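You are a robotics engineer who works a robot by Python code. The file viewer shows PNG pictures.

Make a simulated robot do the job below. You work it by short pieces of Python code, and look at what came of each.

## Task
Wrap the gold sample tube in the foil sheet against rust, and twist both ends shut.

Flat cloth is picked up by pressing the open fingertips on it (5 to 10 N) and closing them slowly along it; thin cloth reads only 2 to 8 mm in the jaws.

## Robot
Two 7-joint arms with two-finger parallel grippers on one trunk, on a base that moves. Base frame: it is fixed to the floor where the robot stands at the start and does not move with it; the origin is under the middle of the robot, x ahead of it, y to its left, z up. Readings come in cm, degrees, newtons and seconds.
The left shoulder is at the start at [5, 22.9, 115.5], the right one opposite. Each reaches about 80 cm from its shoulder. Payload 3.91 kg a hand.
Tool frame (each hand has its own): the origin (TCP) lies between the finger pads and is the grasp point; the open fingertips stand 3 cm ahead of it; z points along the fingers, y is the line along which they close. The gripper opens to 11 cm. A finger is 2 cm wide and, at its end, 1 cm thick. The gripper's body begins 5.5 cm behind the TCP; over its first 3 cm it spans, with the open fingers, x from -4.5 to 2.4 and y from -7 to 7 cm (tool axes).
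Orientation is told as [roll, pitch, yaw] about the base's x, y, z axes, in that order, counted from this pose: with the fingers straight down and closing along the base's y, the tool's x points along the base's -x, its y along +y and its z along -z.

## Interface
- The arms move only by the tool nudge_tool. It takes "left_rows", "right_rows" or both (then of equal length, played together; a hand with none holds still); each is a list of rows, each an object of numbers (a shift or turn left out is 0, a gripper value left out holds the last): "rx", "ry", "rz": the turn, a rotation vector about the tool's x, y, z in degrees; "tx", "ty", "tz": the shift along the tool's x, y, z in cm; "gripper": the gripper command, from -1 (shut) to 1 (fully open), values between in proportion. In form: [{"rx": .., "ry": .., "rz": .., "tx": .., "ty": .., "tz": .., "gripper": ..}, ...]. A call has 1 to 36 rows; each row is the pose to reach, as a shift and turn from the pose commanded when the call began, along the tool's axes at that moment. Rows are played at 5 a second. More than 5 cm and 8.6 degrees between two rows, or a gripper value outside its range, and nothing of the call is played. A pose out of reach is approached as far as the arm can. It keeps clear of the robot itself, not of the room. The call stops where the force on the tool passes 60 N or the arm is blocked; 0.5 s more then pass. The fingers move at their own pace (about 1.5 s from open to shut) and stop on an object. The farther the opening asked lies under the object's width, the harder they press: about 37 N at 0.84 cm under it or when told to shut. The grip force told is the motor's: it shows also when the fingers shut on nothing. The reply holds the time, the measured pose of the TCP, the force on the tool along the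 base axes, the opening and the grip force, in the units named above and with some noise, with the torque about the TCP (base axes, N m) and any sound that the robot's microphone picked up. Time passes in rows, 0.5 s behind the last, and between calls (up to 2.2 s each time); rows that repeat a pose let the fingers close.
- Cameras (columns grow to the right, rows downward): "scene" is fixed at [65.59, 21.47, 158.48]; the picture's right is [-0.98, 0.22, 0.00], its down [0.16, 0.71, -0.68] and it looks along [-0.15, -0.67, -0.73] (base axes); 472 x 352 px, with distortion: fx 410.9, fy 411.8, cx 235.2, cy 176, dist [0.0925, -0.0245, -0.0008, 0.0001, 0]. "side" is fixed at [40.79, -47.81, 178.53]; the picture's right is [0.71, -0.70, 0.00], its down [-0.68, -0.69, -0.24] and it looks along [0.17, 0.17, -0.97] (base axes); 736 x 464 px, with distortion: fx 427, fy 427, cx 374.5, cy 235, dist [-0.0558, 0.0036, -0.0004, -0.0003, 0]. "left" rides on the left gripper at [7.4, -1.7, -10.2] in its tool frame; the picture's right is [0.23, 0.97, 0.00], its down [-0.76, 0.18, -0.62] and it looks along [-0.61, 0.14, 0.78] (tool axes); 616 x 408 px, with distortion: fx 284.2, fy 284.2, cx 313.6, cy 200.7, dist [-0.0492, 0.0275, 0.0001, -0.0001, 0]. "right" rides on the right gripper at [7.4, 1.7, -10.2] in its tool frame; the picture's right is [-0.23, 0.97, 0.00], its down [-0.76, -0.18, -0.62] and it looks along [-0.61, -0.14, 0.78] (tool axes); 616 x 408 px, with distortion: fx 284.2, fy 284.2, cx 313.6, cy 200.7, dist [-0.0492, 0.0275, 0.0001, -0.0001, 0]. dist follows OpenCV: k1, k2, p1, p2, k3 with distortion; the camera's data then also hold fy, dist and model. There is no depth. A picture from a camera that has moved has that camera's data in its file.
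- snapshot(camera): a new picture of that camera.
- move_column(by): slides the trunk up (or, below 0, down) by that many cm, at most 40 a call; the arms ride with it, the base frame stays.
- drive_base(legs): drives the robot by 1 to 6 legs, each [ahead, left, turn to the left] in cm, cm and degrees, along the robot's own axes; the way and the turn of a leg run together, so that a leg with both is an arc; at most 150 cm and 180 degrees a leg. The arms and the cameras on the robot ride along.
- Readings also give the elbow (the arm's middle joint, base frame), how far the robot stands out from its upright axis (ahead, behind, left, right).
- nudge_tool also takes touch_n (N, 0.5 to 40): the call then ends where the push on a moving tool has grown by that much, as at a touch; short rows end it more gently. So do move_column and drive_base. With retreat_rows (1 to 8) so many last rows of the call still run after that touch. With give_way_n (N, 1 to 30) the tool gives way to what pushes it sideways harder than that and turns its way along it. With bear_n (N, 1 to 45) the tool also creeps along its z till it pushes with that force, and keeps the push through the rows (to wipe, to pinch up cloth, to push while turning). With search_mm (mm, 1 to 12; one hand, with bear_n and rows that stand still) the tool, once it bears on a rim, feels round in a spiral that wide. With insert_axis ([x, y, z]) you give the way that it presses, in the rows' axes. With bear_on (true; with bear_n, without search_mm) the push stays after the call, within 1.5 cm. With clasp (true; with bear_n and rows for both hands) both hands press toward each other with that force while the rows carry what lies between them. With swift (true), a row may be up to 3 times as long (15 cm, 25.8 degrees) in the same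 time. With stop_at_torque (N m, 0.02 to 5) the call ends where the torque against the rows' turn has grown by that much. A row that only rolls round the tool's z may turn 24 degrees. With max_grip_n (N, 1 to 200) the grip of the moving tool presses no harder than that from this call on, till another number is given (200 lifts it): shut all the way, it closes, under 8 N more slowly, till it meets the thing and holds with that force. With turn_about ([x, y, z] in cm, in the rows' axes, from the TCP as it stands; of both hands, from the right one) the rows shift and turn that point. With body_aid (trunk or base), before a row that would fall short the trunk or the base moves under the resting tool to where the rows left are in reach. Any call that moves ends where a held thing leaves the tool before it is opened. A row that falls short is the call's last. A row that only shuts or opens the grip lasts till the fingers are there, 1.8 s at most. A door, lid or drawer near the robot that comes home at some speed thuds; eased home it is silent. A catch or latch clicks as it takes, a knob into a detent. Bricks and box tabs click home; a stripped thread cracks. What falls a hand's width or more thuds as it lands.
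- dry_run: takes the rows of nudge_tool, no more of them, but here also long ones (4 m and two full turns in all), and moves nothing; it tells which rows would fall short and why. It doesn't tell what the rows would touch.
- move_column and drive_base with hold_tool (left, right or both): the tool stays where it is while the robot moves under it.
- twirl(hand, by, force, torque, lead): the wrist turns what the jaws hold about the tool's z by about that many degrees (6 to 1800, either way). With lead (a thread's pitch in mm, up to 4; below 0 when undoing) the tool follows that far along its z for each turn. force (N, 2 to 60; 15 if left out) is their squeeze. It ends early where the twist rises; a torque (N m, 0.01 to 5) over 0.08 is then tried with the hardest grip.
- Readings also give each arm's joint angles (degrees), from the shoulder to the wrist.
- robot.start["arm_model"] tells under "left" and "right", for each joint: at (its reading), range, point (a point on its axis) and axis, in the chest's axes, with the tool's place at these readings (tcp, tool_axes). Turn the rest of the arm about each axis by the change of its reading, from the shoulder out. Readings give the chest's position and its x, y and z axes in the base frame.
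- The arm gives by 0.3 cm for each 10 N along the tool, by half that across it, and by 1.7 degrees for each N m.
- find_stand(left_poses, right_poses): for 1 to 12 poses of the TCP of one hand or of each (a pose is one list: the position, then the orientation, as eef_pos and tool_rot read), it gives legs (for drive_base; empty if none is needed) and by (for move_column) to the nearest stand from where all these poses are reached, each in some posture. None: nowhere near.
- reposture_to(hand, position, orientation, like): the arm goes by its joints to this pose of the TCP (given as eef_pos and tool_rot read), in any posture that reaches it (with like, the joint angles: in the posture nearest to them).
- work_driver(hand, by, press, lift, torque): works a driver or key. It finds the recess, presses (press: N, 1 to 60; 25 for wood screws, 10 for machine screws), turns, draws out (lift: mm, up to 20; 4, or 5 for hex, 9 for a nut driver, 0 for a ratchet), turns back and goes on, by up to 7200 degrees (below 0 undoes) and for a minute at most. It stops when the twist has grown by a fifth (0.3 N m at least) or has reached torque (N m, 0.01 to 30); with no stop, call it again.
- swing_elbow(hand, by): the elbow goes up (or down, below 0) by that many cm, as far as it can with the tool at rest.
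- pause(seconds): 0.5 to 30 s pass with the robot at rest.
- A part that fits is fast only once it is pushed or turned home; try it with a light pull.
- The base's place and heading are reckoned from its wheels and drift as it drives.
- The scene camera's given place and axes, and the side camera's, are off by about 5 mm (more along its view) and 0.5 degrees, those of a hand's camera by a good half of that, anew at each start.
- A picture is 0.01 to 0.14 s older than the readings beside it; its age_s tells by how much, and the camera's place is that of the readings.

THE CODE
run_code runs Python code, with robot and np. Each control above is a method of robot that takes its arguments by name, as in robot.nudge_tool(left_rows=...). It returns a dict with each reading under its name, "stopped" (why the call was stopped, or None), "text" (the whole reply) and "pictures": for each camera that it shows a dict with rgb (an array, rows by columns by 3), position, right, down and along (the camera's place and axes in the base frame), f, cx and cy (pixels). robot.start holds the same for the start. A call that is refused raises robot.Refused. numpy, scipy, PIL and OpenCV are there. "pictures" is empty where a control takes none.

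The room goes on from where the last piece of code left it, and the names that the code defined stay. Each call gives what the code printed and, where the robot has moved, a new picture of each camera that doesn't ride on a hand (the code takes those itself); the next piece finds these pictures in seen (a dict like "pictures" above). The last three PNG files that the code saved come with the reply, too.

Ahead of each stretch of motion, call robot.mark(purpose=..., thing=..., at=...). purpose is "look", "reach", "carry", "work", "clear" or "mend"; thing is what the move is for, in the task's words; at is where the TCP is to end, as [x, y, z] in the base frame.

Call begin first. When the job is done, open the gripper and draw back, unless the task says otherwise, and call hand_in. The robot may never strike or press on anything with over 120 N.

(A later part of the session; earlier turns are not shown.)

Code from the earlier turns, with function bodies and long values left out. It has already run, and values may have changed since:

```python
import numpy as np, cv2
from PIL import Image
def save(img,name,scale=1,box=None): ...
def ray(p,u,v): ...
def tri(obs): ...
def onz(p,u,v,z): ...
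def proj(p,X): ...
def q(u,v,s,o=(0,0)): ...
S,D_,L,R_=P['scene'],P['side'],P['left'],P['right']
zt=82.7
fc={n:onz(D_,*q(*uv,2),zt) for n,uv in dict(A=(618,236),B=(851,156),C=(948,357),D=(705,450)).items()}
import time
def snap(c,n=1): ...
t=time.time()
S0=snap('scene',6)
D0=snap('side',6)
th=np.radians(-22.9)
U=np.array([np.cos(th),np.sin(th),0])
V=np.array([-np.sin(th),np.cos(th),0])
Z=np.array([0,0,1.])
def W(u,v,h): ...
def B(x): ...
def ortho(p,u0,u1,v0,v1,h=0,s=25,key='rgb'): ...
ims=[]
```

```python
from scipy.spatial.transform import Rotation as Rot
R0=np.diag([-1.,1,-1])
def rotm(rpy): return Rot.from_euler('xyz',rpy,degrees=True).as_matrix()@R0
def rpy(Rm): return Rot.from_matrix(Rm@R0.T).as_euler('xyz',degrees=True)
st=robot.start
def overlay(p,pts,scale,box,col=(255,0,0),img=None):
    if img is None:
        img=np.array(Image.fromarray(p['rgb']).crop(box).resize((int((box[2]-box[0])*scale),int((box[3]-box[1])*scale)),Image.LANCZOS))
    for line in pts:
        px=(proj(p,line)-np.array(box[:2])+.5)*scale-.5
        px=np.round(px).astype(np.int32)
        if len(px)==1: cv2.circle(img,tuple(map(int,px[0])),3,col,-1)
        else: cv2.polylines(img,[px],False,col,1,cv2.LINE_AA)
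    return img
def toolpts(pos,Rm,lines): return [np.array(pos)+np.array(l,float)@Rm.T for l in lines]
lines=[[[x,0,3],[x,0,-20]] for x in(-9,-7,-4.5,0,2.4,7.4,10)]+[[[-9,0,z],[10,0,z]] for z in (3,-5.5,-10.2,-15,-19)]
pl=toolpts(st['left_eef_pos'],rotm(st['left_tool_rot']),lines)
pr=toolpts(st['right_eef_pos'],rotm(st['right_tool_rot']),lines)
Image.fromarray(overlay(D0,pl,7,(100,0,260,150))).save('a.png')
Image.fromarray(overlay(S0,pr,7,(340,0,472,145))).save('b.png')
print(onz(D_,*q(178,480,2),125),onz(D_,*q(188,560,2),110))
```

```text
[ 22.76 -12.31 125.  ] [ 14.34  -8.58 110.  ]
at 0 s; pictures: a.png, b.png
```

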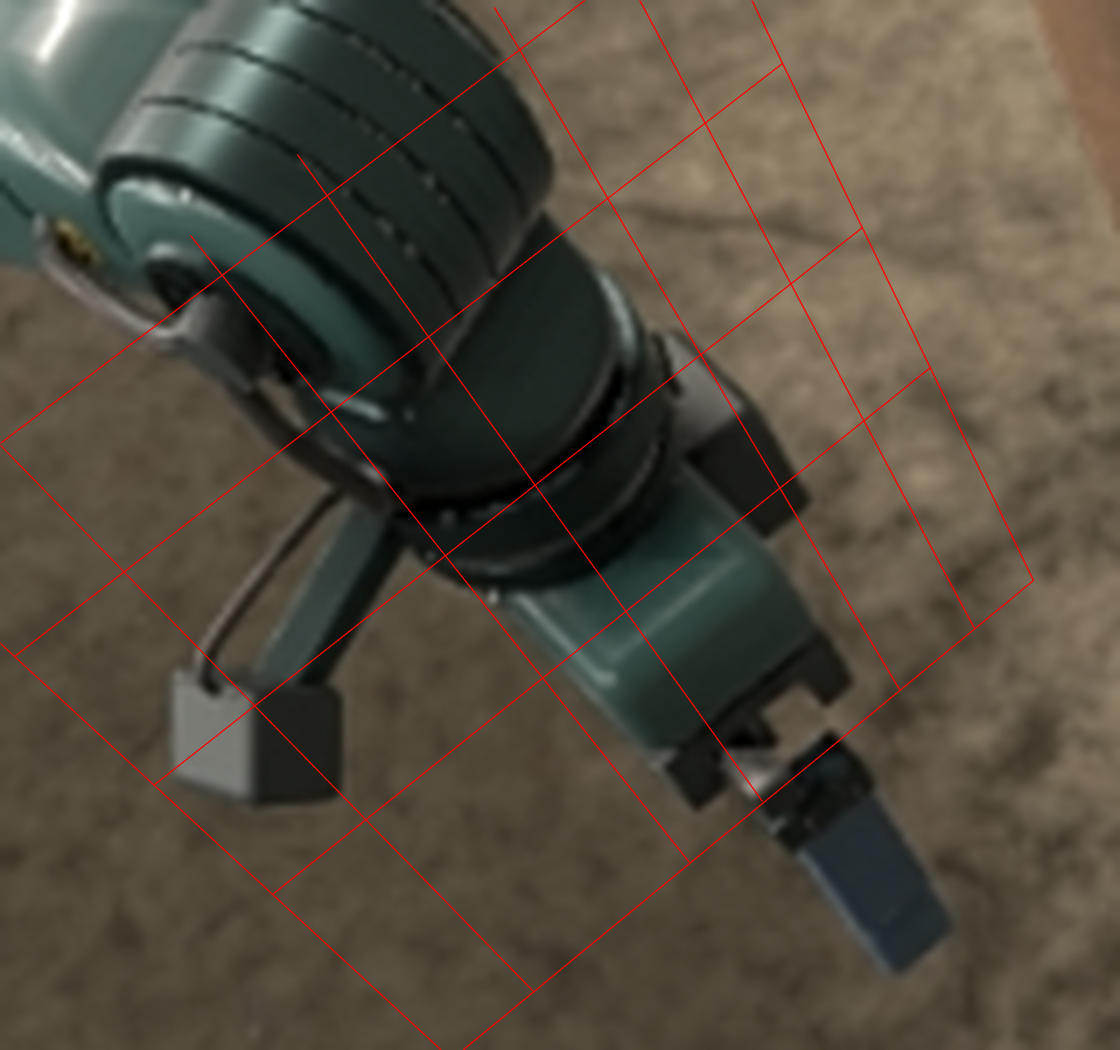

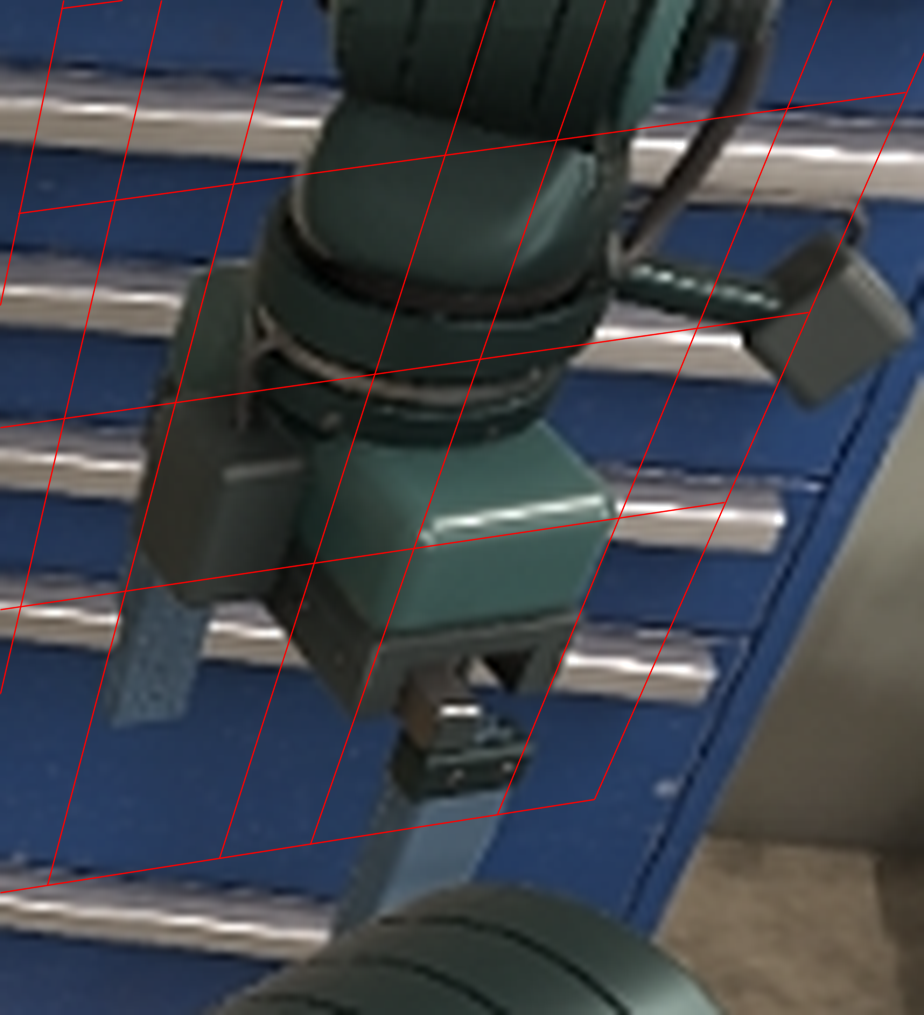

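```python
def brief(r,hands=('left','right')):
    print('stopped:',r['stopped'],'clock',r['clock'])
    for h in hands:
        print(h,'uvh',B(r[h+'_eef_pos']),'rot',r[h+'_tool_rot'],'F',r[h+'_ft_force'],'T',r[h+'_torque'],'w',r[h+'_gripper_width'],'g',r[h+'_grip_force'])
        print('   J',r[h+'_joint angles'],'elbow',B(r[h+'_elbow']))
    for l in r['text'].split('\n'):
        if not any(l.startswith(k) for k in('left_','right_','clock','trunk','robot x','stands','chest')): print('  >',l)
tgt=W(32.5,8,0)[:2]-np.array([-0.09,-0.08]);dth=np.radians(-22.8)
c,s=np.cos(-dth/2),np.sin(-dth/2)
leg=np.array([[c,-s],[s,c]])@tgt/(np.sin(dth/2)/(dth/2))
print(leg)
robot.mark(purpose='reach',thing='gold sample tube',at=[float(x) for x in W(62.5,-20.5,32)])
r=robot.drive_base(legs=[[float(leg[0]),float(leg[1]),-22.8]])
print(r['text']);brief(r)
```

```text
[33.74  1.47]
clock: 2.5
left_eef_pos: [76.06, -22.73, 114.25]
left_tool_rot: [-0.1, -0.1, -22.7]
left_ft_force: [-0.5, 0.8, 0.6]
left_torque: [0.02, -0.01, 0.01]
left_gripper_width: 11.01
left_grip_force: 0.0
left_joint angles: [109.9, 10.5, -85.6, 74.9, -72.8, 102.4, -112.9]
left_elbow: [74.16, 6.43, 125.88]
right_eef_pos: [49.2, -43.05, 115.0]
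right_tool_rot: [0.1, 0.1, -22.7]
right_ft_force: [-0.2, 0.0, 0.4]
right_torque: [0.02, 0.03, 0.01]
right_gripper_width: 11.02
right_grip_force: 0.1
right_joint angles: [-5.5, 120.6, 32.7, 124.8, -50.6, 91.4, -134.1]
right_elbow: [20.76, -53.59, 132.08]
trunk travel left (down, up): [-37.5, 12.8]
robot x, y, heading: [32.31, -4.72, -22.3]
stands out: [51.6, 29.5, 32.8, 56.4]
chest position: [32.37, -4.99, 115.46]
chest axes: [[0.9225, -0.386, -0.0002], [0.386, 0.9225, 0.0], [0.0002, -0.0001, 1.0]]
stopped: None clock 2.5
left uvh [78.91  8.66 31.55] rot [-0.1, -0.1, -22.7] F [-0.5, 0.8, 0.6] T [0.02, -0.01, 0.01] w 11.01 g 0.0
   J [109.9, 10.5, -85.6, 74.9, -72.8, 102.4, -112.9] elbow [65.81 34.78 43.18]
right uvh [ 62.07 -20.51  32.3 ] rot [0.1, 0.1, -22.7] F [-0.2, 0.0, 0.4] T [0.02, 0.03, 0.01] w 11.02 g 0.1
   J [-5.5, 120.6, 32.7, 124.8, -50.6, 91.4, -134.1] elbow [ 39.98 -41.29  49.38]
at 2 s; pictures: scene, side
```

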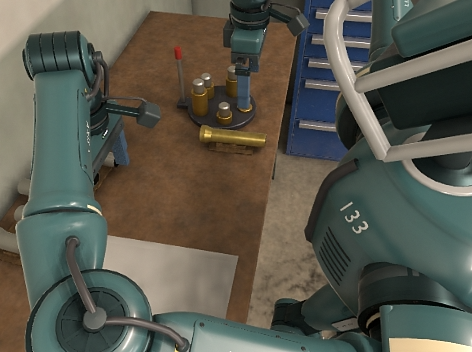

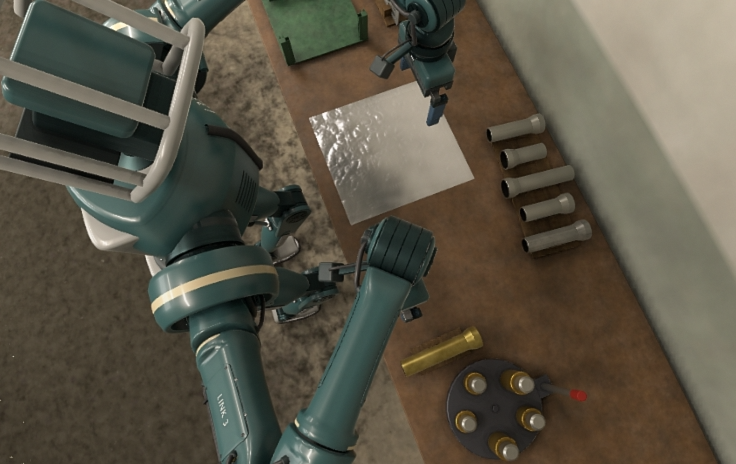

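```python
L1=snap('left',2);R1=snap('right',2)
fcs=[fc[n] for n in 'ABCDA']
tube_line=[W(59.2,-35.55,3.7),W(76.6,-35.3,3.7)]
Image.fromarray(overlay(L1,[fcs,tube_line],2,(0,0,616,408))).save('l.png')
Image.fromarray(overlay(R1,[fcs,tube_line],2,(0,0,616,408))).save('r.png')
```

```text
at 2 s; pictures: l.png, r.png
```

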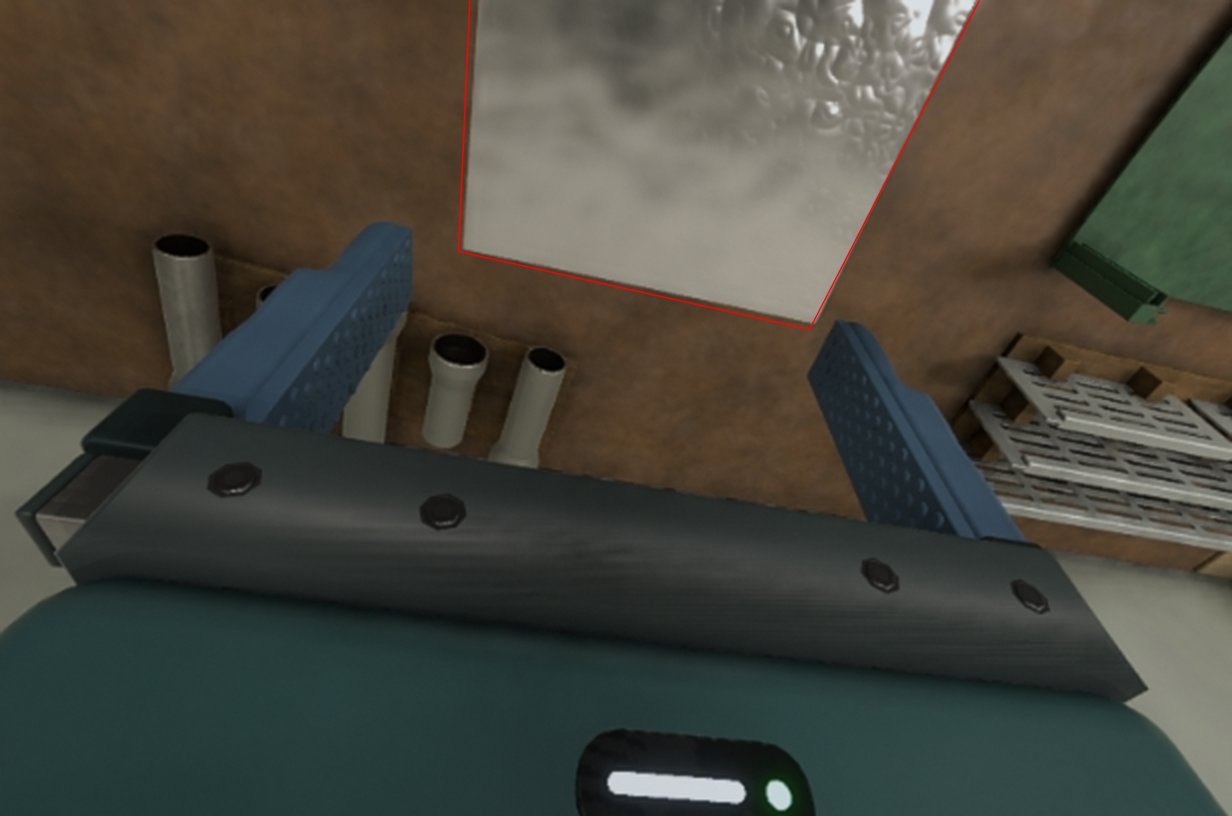

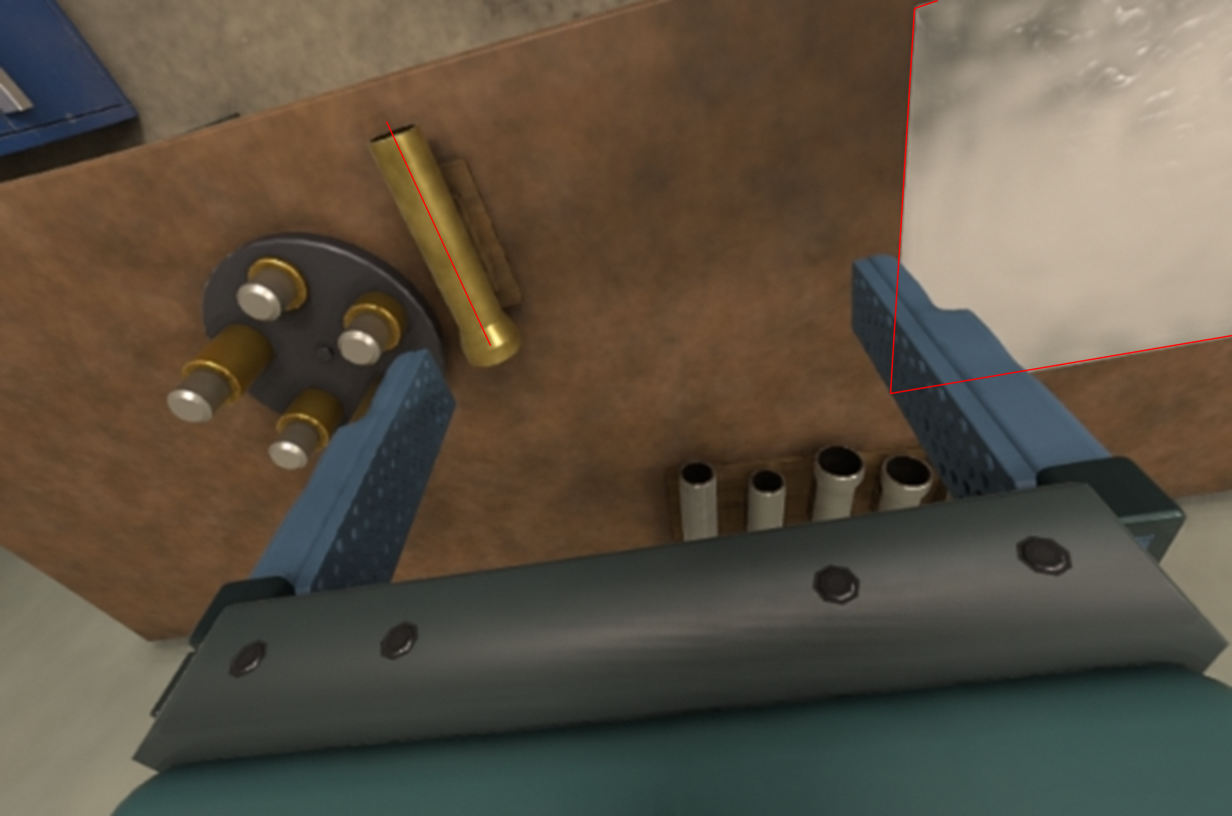

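```python
print(B(onz(R1,*q(392,134,2),zt+3.6)),B(onz(R1,*q(493,347,2),zt+3.6)))
print('tri near',tri([(R1,*q(392,134,2)),(R_,*q(332,339,2)),(S,*q(810,305,10,(185,110)))]))
for z in (82.7,82.3):
  print(z,[B(onz(L1,*q(*uv,2),z)) for uv in [(463,249),(809,324),(476,0),(975,0)]],[B(onz(R1,*q(*uv,2),z)) for uv in [(917,7),(1232,334),(1030,372)]])
from scipy.interpolate import PchipInterpolator
Rb=np.stack([U,V,Z],1)     # bench axes in base
def RB(yaw=0,ru=0,rv=0):
    # hand down, yaw about z, then tilt about bench u (ru) and bench v (rv)
    return Rb@Rot.from_euler('y',rv,degrees=True).as_matrix()@Rot.from_euler('x',ru,degrees=True).as_matrix()@Rot.from_euler('z',yaw,degrees=True).as_matrix()@R0
last=r
def meas(h,r=None):
    r=r or last
    return np.array(r[h+'_eef_pos'],float),rotm(r[h+'_tool_rot'])
cmd={h:meas(h) for h in('left','right')}
def gv(w): return float(np.clip(w/11*2-1,-1,1))
def mkrows(h,poses):
    p0,Rm=cmd[h];rows=[];prev=np.zeros(3)
    for p,Rn,g in poses:
        t=Rm.T@(p-p0);rv=Rot.from_matrix(Rm.T@Rn).as_rotvec(degrees=True)
        a=np.linalg.norm(rv)
        if a>90:
            alt=rv*(a-360)/a
            if np.linalg.norm(alt-prev)<np.linalg.norm(rv-prev): rv=alt
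        prev=rv
        row=dict(tx=t[0],ty=t[1],tz=t[2],rx=rv[0],ry=rv[1],rz=rv[2])
        if g is not None: row['gripper']=g
        rows.append({k:round(float(v),3) for k,v in row.items()})
    return rows
def spline(keys,n=None):
    # keys: (row, u,v,h, yaw,ru,rv, width or None)
    ks=np.array([k[:7] for k in keys],float);n=n or int(ks[-1,0])
    f=PchipInterpolator(ks[:,0],ks[:,1:]);out=[]
    wk=[(k[0],k[7]) for k in keys if k[7] is not None]
    for i in range(1,n+1):
        x=f(min(i,ks[-1,0]))
        g=None if not wk or i<wk[0][0] else gv(np.interp(i,[a for a,b in wk],[b for a,b in wk]))
        out.append((W(*x[:3]),RB(*x[3:6]),g))
    return out
def steps(h,poses):
    p,Rm=cmd[h];a=b=0
    for pn,Rn,g in poses:
        a=max(a,np.linalg.norm(pn-p));b=max(b,np.degrees(Rot.from_matrix(Rm.T@Rn).magnitude()));p,Rm=pn,Rn
    return round(a,2),round(b,2)
def go(left=None,right=None,dry=False,show=True,**kw):
    global last
    a={}
    if left is not None:a['left_rows']=mkrows('left',left)
    if right is not None:a['right_rows']=mkrows('right',right)
    if dry:
        print({h:steps(h,x) for h,x in(('left',left),('right',right)) if x is not None})
        r=robot.dry_run(**a);print(r['text']);return r
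    r=robot.nudge_tool(**a,**kw);last=r
    for h,x in(('left',left),('right',right)):
        if x is None: continue
        m=meas(h,r)
        if r['stopped'] or 'bear_n' in kw or np.linalg.norm(m[0]-x[-1][0])>0.6: cmd[h]=m
        else: cmd[h]=(x[-1][0],x[-1][1])
    if show: brief(r,[h for h,x in(('left',left),('right',right)) if x is not None])
    return r
def mark(p,t,uvh): robot.mark(purpose=p,thing=t,at=[round(float(x),1) for x in W(*uvh)])
def cur(h):
    p,Rm=cmd[h];e=Rot.from_matrix(Rb.T@Rm@R0.T).as_euler('zxy',degrees=True)
    return (*B(p),*e)
print(np.array(cur('left')),np.array(cur('right')))
cl,cr=cur('left'),cur('right')
pl=spline([(0,*cl,11),(4,80,13,29.5,22,0,0,None),(21,83.7,25,14,175,0,0,None),(23,83.7,25,13.5,180,0,0,3.6)])
pr=spline([(0,*cr,11),(7,67,-33,23,0.5,0,0,None),(12,68.5,-35.5,14,0.8,0,0,6.5)],23)
go(pl,pr,dry=True);
```

```text
[ 60.   -35.57   3.6 ] [ 76.9  -35.16   3.6 ]
tri near (array([ 40.94, -55.6 ,  86.63]), [0.61, 0.06, 0.6])
82.7 [array([92.01, -1.38,  0.  ]), array([91.99, 27.68,  0.  ]), array([75.53, -1.61,  0.  ]), array([68.43, 27.96,  0.  ])] [array([61.04, -1.62,  0.  ]), array([92.3 , 27.83,  0.  ]), array([92.72, 11.13,  0.  ])]
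82.3 [array([92.21, -1.46, -0.4 ]), array([92.19, 27.88, -0.4 ]), array([75.57, -1.7 , -0.4 ]), array([68.4 , 28.16, -0.4 ])] [array([61.1 , -1.46, -0.4 ]), array([92.66, 28.26, -0.4 ]), array([93.08, 11.41, -0.4 ])]
[78.91  8.66 31.55  0.2  -0.1  -0.1 ] [ 62.07 -20.51  32.3    0.2    0.1    0.1 ]
{'left': (np.float64(1.48), np.float64(11.12)), 'right': (np.float64(2.85), np.float64(0.07))}
every row is in reach
at 2 s; pictures: scene, side
```

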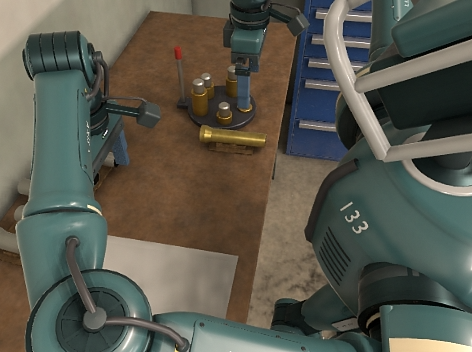

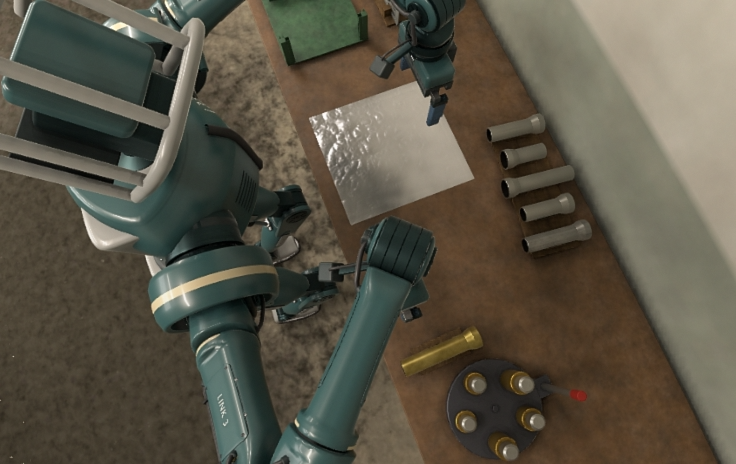

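```python
N=14
pl=spline([(0,*cl,11),(2,79.3,10,31,12,0,0,None),(12,83,26.5,20,94,0,0,None),(14,83.3,27.5,19,106,0,0,6)])
pr=spline([(0,*cr,11),(8,67,-33,22,0.8,0,0,None),(14,68.7,-35.4,12,1.1,0,0,6.5)])
print(steps('left',pl),steps('right',pr))
mark('reach','gold sample tube',(68.7,-35.4,5.7))
r=go(pl,pr)
R2=snap('right')
def circ(c,ax,rad,n=40):
    ax=np.array(ax,float)/np.linalg.norm(ax);a=np.cross(ax,Z);a/=np.linalg.norm(a);b=np.cross(ax,a)
    t=np.linspace(0,2*np.pi,n);return c+rad*(np.cos(t)[:,None]*a+np.sin(t)[:,None]*b)
def tubelines(p0,p1):
    ax=(p1-p0)/np.linalg.norm(p1-p0)
    return [[p0,p1],circ(p0,ax,1.78),circ(p1,ax,2.32),circ(p1-3.2*ax,ax,1.78),circ(p1-1.4*ax,ax,2.32)]
Image.fromarray(overlay(R2,tubelines(W(59.7,-35.55,3.7),W(76.9,-35.2,3.7)),2,(0,0,616,408))).save('r.png')
```

```text
(np.float64(2.53), np.float64(8.94)) (np.float64(2.56), np.float64(0.09))
Traceback (most recent call last):
  File "code11", line 7, in <module>
    r=go(pl,pr)
  File "code10", line 53, in go
    r=robot.nudge_tool(**a,**kw);last=r
Refused: row 6 steps farther than a row can; nothing moved
at 2 s; pictures: scene, side
```

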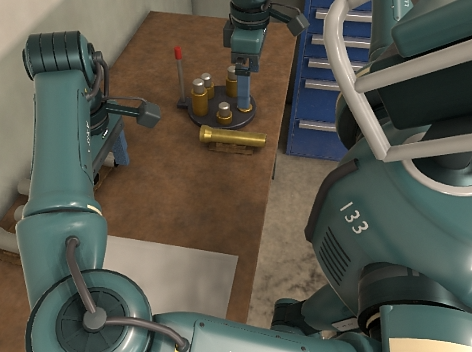

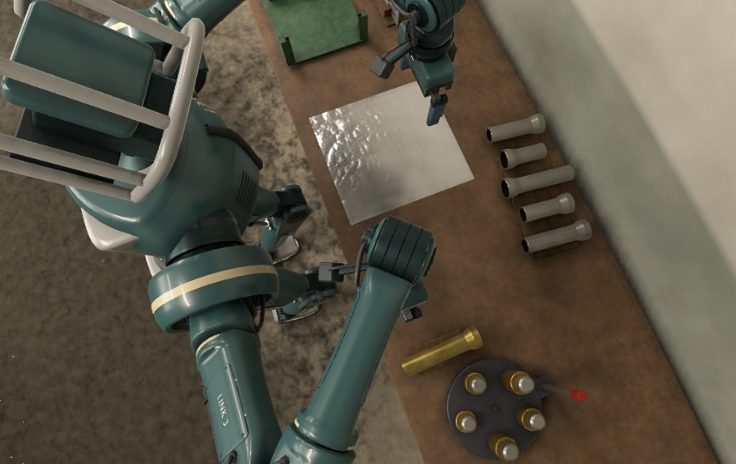

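```python
pl=spline([(0,*cl,11),(2,79.3,10,31,12,0,0,None),(12,83,26.5,20,88,0,0,None),(14,83.3,27.5,19,100,0,0,6)])
print(steps('left',pl),steps('right',pr))
mark('reach','gold sample tube',(68.7,-35.4,5.7))
r=go(pl,pr)
R2=snap('right')
def circ(c,ax,rad,n=40):
    ax=np.array(ax,float)/np.linalg.norm(ax);a=np.cross(ax,Z);a/=np.linalg.norm(a);b=np.cross(ax,a)
    t=np.linspace(0,2*np.pi,n);return c+rad*(np.cos(t)[:,None]*a+np.sin(t)[:,None]*b)
def tubelines(p0,p1):
    ax=(p1-p0)/np.linalg.norm(p1-p0)
    return [[p0,p1],circ(p0,ax,1.78),circ(p1,ax,2.32),circ(p1-3.2*ax,ax,1.78),circ(p1-1.4*ax,ax,2.32)]
Image.fromarray(overlay(R2,tubelines(W(59.7,-35.55,3.7),W(76.9,-35.2,3.7)),2,(0,0,616,408))).save('r.png')
```

```text
(np.float64(2.53), np.float64(8.13)) (np.float64(2.56), np.float64(0.09))
stopped: None clock 5.7
left uvh [83.14 27.61 18.83] rot [0.2, 0.2, 77.0] F [-0.3, 0.0, 0.7] T [-0.01, 0.0, -0.03] w 6.01 g 0.0
   J [102.3, 38.3, -99.0, 87.4, -80.0, 89.1, -31.9] elbow [61.78 48.32 38.2 ]
right uvh [ 68.77 -35.3   12.03] rot [-0.2, 0.0, -21.8] F [0.0, -0.4, -0.7] T [0.03, -0.01, 0.02] w 6.5 g 0.1
   J [-22.8, 101.4, 11.9, 110.7, -84.1, 75.9, -157.5] elbow [ 41.32 -45.28  38.02]
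  > left joints allow a turn about the tool's z of: [140.0, -210.0]
  > right joints allow a turn about the tool's z of: [360.0, -10.0]
at 6 s; pictures: scene, side, r.png
```

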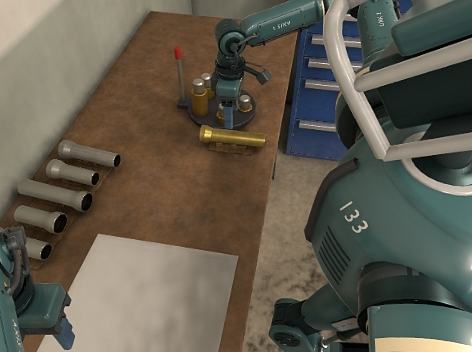

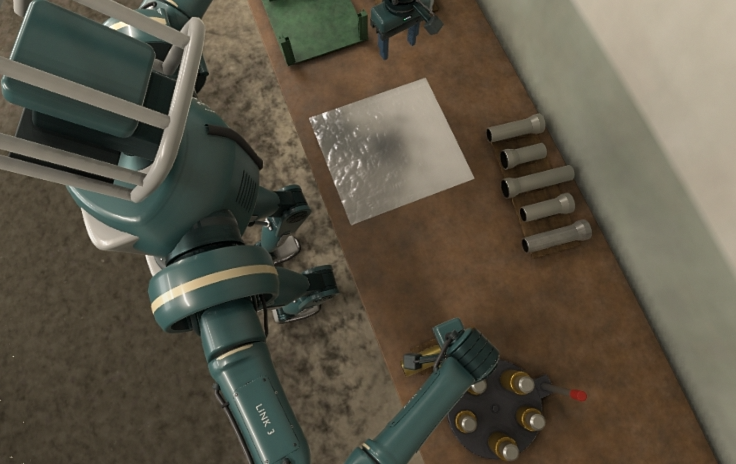

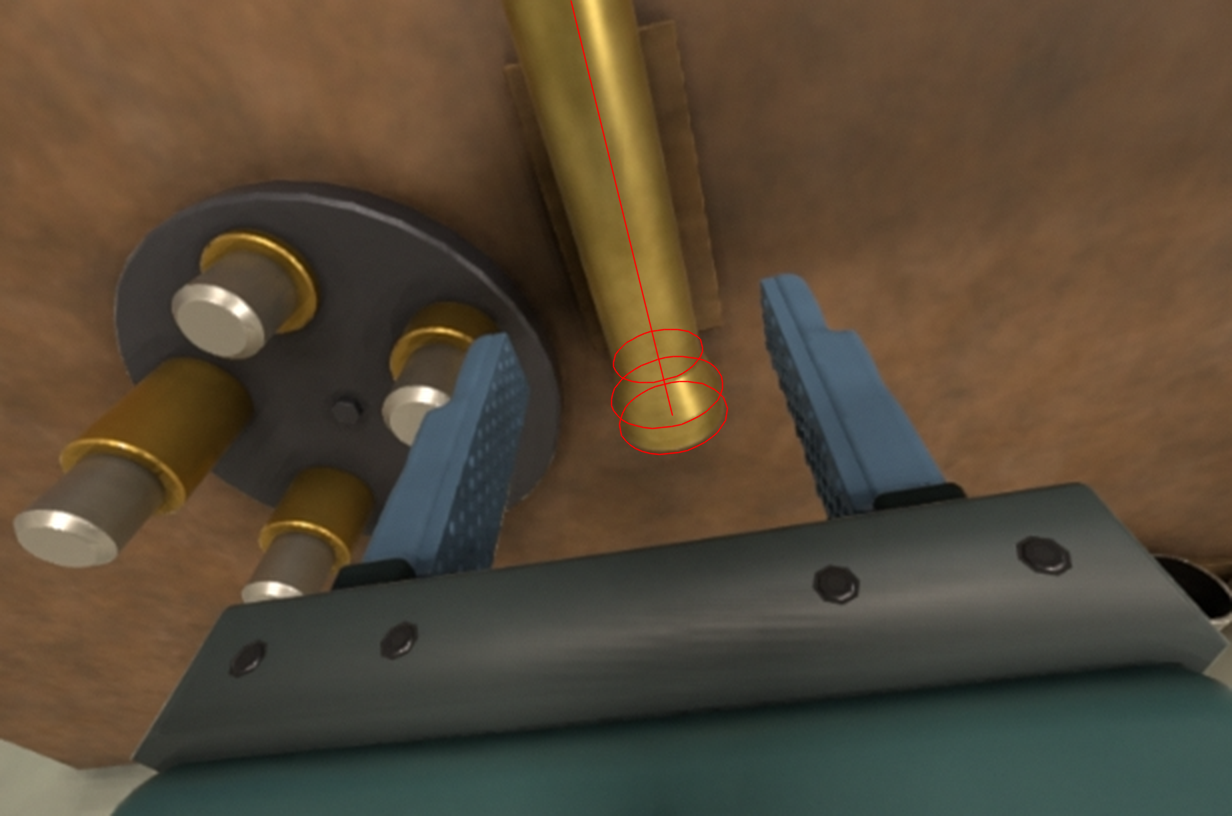

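```python
cr=cur('right')
pr=spline([(0,*cr,6.5),(5,68.7,-35.42,5.6,1.1,0,0,5.6)])
pr+= [(pr[-1][0],pr[-1][1],-1)]
mark('reach','gold sample tube',(68.7,-35.4,5.6))
r=go(right=pr,max_grip_n=25)
R3=snap('right')
Image.fromarray(overlay(R3,tubelines(W(59.7,-35.55,3.7),W(76.9,-35.2,3.7)),2,(0,0,616,408))).save('r.png')
```

```text
stopped: None clock 8.5
right uvh [ 68.77 -35.46   5.8 ] rot [-0.2, -0.3, -21.8] F [-0.2, -0.7, -0.3] T [0.0, -0.03, 0.02] w 3.53 g 22.3
   J [-37.6, 105.5, 12.8, 108.6, -86.1, 61.7, -156.4] elbow [ 43.89 -44.59  38.8 ]
  > right joints allow a turn about the tool's z of: [330.0, -10.0]
at 9 s; pictures: scene, side, r.png
```

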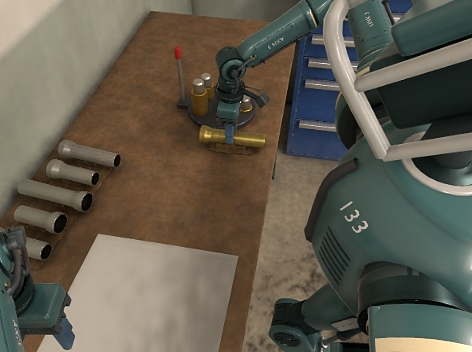

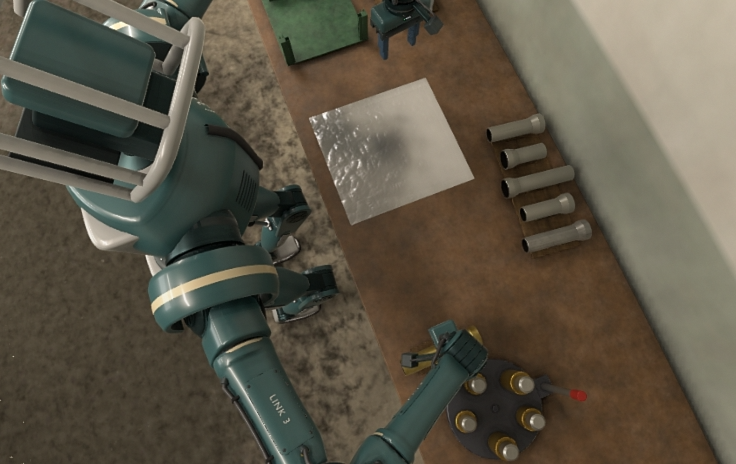

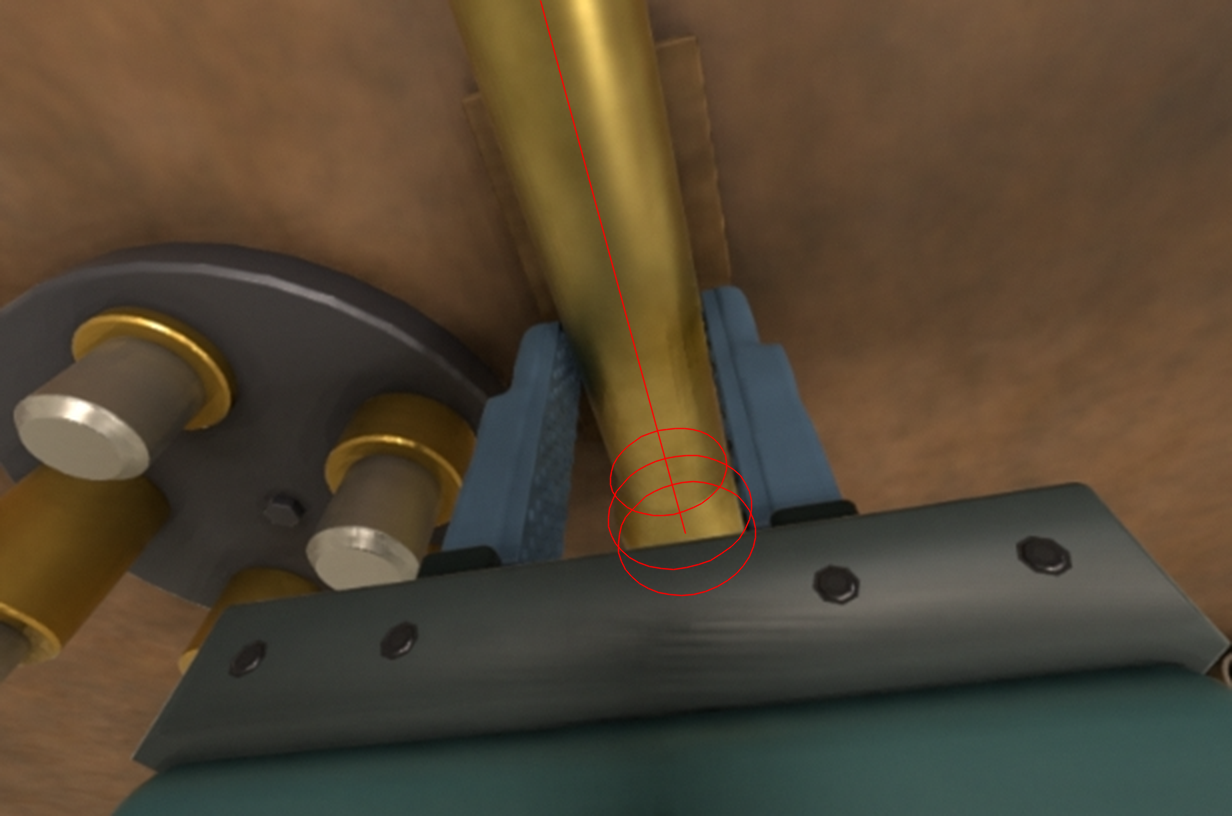

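```python
cr=cur('right');cl=cur('left')
pr=spline([(0,*cr,None),(3,68.7,-35.3,9.5,1.1,0,0,None),(6,69.6,-30,13.5,1,0,-0.3,None),(17,76.7,5.5,11,0.1,0,-1.7,None),(21,77.2,8.9,6.0,0,0,-1.9,None)])
pl=spline([(0,*cl,6),(2,83.3,27.5,19,109,0,0,None),(13,83.6,27.5,17,172,0,0,None),(16,83.7,27.5,16.5,180,0,0,3.6)],21)
print(steps('left',pl),steps('right',pr))
mark('carry','gold sample tube',(77.2,8.9,4.3))
r=go(pl,pr)
R4=snap('right');L4=snap('left')
tl=tubelines(W(68.05,8.9,3.6),W(85.25,8.9,4.2))
Image.fromarray(overlay(R4,tl+[fcs],2,(0,0,616,408))).save('r.png')
Image.fromarray(overlay(L4,tl+[fcs],2,(0,0,616,408))).save('l.png')
```

```text
(np.float64(0.24), np.float64(6.57)) (np.float64(4.08), np.float64(0.18))
stopped: None clock 11.8
left uvh [83.6  27.43 16.68] rot [0.0, 0.0, 152.4] F [0.5, 0.4, -0.5] T [-0.05, 0.02, -0.01] w 4.36 g 0.1
   J [102.8, 37.3, -103.8, 86.9, -79.5, 84.7, 43.1] elbow [62.19 48.31 38.13]
right uvh [74.82 -5.25 12.55] rot [0.0, -1.4, -22.4] F [0.3, -0.2, -4.6] T [0.01, 0.02, -0.03] w 3.54 g 21.9
   J [-66.7, 146.7, 59.0, 109.1, -77.8, 67.1, -112.0] elbow [ 62.47 -30.53  42.27]
  > right hand out of reach, approached as far as the arm can: row 14 (row 14: joint 1, 2 at its end (1 is at the shoulder); short by 3.7 cm and 0.0 degrees)
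  > left joints allow a turn about the tool's z of: [210.0, -130.0]
  > right joints allow a turn about the tool's z of: [280.0, -60.0]
at 12 s; pictures: scene, side, r.png, l.png
```

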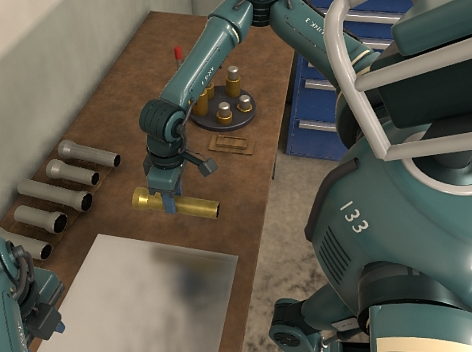

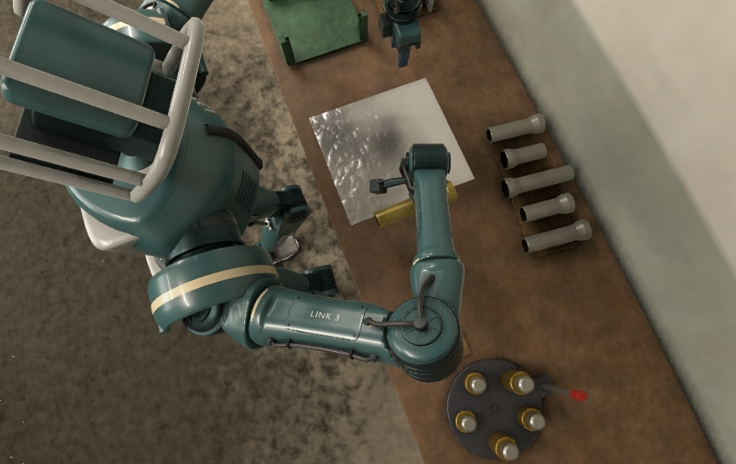

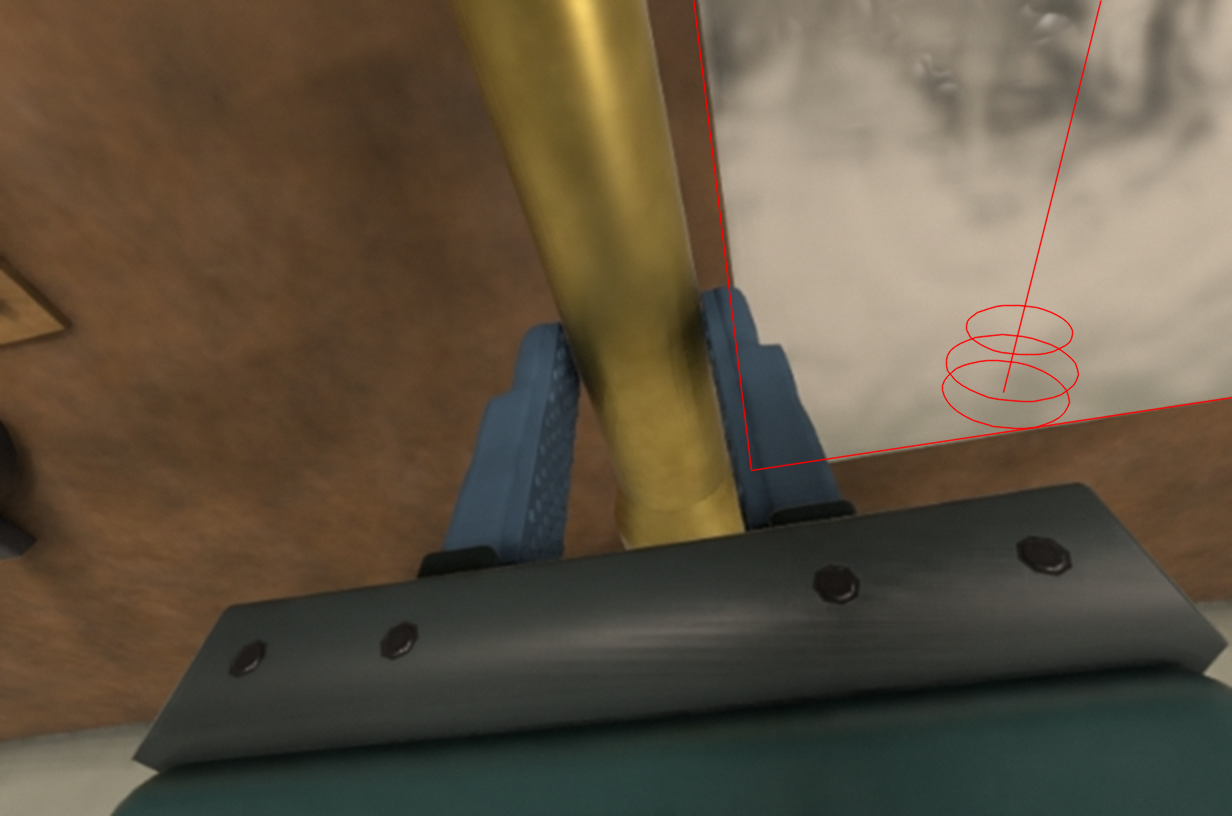

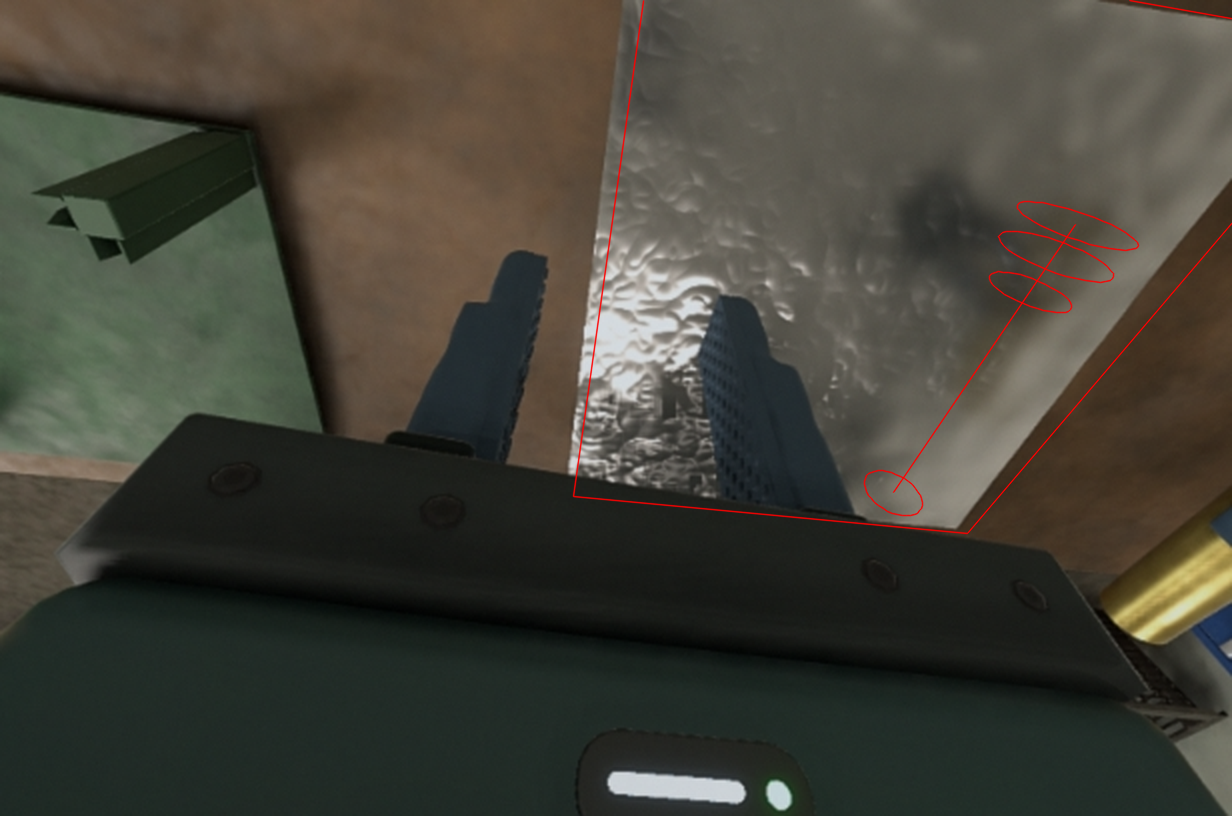

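```python
from scipy.optimize import least_squares
AM=robot.start['arm_model']
def chest(r=None):
    r=r or last
    return np.array(r['chest position'],float),np.array(r['chest axes'],float).T
def fk(h,qd,r=None):
    m=AM[h];Rm=np.eye(3);t=np.zeros(3);pts=[]
    for i in range(7):
        p=np.array(m['point'][i]);a=np.array(m['axis'][i]);a=a/np.linalg.norm(a)
        pts.append(Rm@p+t)
        Ri=Rot.from_rotvec(a*np.radians(qd[i]-m['at'][i])).as_matrix()
        t=t+Rm@(p-Ri@p);Rm=Rm@Ri
    cp,cR=chest(r)
    return cp+cR@(Rm@np.array(m['tcp'])+t),cR@Rm@np.array(m['tool_axes']).T,[cp+cR@x for x in pts]
def ik(h,p,Rm,q0,elbow_h=None,wq=0.002):
    lo,hi=np.array(AM[h]['range']).T
    q0=np.clip(np.array(q0,float),lo+.1,hi-.1)
    def f(qd):
        a,b,pts=fk(h,qd)
        e=[*(a-p),*(Rot.from_matrix(b@Rm.T).as_rotvec()*20),*((qd-q0)*wq)]
        if elbow_h is not None:e.append(0.2*(pts[3][2]-zt-elbow_h))
        return e
    s=least_squares(f,q0,bounds=(lo,hi));return s.x,float(np.linalg.norm(s.fun[:6]))
print(last['chest position'],last['chest axes'])
for h in('left','right'):
    a,b,pts=fk(h,last[h+'_joint angles']);print(B(a),rpy(b),B(pts[3]),B(last[h+'_eef_pos']))
qn=np.array(last['right_joint angles'])
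def toB(Rm): return Rot.from_matrix(Rb.T@Rm@R0.T).as_euler('zxy',degrees=True)
for hh in (12,20):
  for eh in (30,38,44):
    qt,e=ik('right',W(77.2,8.9,hh),RB(0,0,-1.9),[110,25,-110,90,-78,70,-100],eh)
    print(hh,eh,qt,round(e,2))
    for s in (0.25,0.5,0.75):
        a,b,pts=fk('right',qn+(qt-qn)*s);print('    ',B(a),toB(b))
print(robot.dry_run(right_rows=mkrows('right',[(W(77.2,8.9,8),RB(0,0,-1.9),None)]))['text'])
```

```text
[32.42, -5.1, 115.59] [[0.9224, -0.3862, -0.0003], [0.3862, 0.9224, 0.0], [0.0003, -0.0002, 1.0]]
[83.59 27.36 16.73] [ -0.01  -0.02 152.49] [62.03 48.15 38.14] [83.6  27.43 16.68]
[74.81 -5.28 12.62] [  0.06  -1.46 -22.37] [ 62.04 -30.48  42.55] [74.82 -5.25 12.55]
12 30 [  84.44   12.74  -86.45   89.03  -97.34   91.77 -103.87] 0.0
     [ 75.43 -36.17  18.76] [-44.29  -7.7   -8.06]
     [ 71.21 -36.61   6.97] [-62.73  14.3   -5.05]
     [ 77.52 -11.42   4.2 ] [-35.96  27.22   6.77]
12 38 [ 100.66   10.89 -106.72   89.03  -80.86   75.28 -104.12] 0.0
     [ 75.29 -35.88  18.48] [-47.24  -3.23  -9.44]
     [ 73.24 -32.3    6.95] [-65.06  24.1   -9.94]
     [78.11 -4.78  7.13] [-31.25  35.97   7.72]
12 44 [ 112.97    5.27 -122.62   89.03  -65.54   62.03 -108.41] 0.0
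     [ 75.03 -35.5   17.9 ] [-49.63   1.61 -10.63]
     [ 74.86 -27.48   6.99] [-66.73  34.29 -13.99]
     [77.15  1.85  9.6 ] [-23.35  43.34  12.71]
20 30 [  83.48   10.01  -70.62   87.98  -99.36  107.4  -104.69] 0.0
     [ 75.56 -36.02  20.54] [-43.85  -8.4   -8.3 ]
     [ 71.36 -37.72  10.27] [-62.32  13.46  -4.94]
     [ 78.54 -13.86   8.9 ] [-35.72  26.73   6.73]
20 38 [  99.72   12.57  -91.21   87.98  -82.41   90.77 -104.43] 0.0
     [ 75.58 -35.54  20.53] [-46.02  -4.64  -9.54]
     [ 73.35 -34.33  10.9 ] [-63.73  21.59  -9.64]
     [79.48 -8.78 12.09] [-31.73  34.2    6.3 ]
20 44 [ 112.25   10.59 -107.08   87.98  -69.14   78.34 -107.59] 0.0
     [ 75.44 -35.3   20.26] [-47.77  -0.98 -10.6 ]
     [ 74.84 -30.9   11.13] [-64.56  29.5  -13.31]
     [79.34 -3.7  14.45] [-25.67  40.37   8.68]
right hand would fall short: row 1 (row 1: joint 1, 2 at its end (1 is at the shoulder); short by 15.0 cm and 1.0 degrees; another posture of the arm reaches the last pose; with body_aid the robot looks for a place from which the rows are in reach)
at 12 s; pictures: scene, side
```

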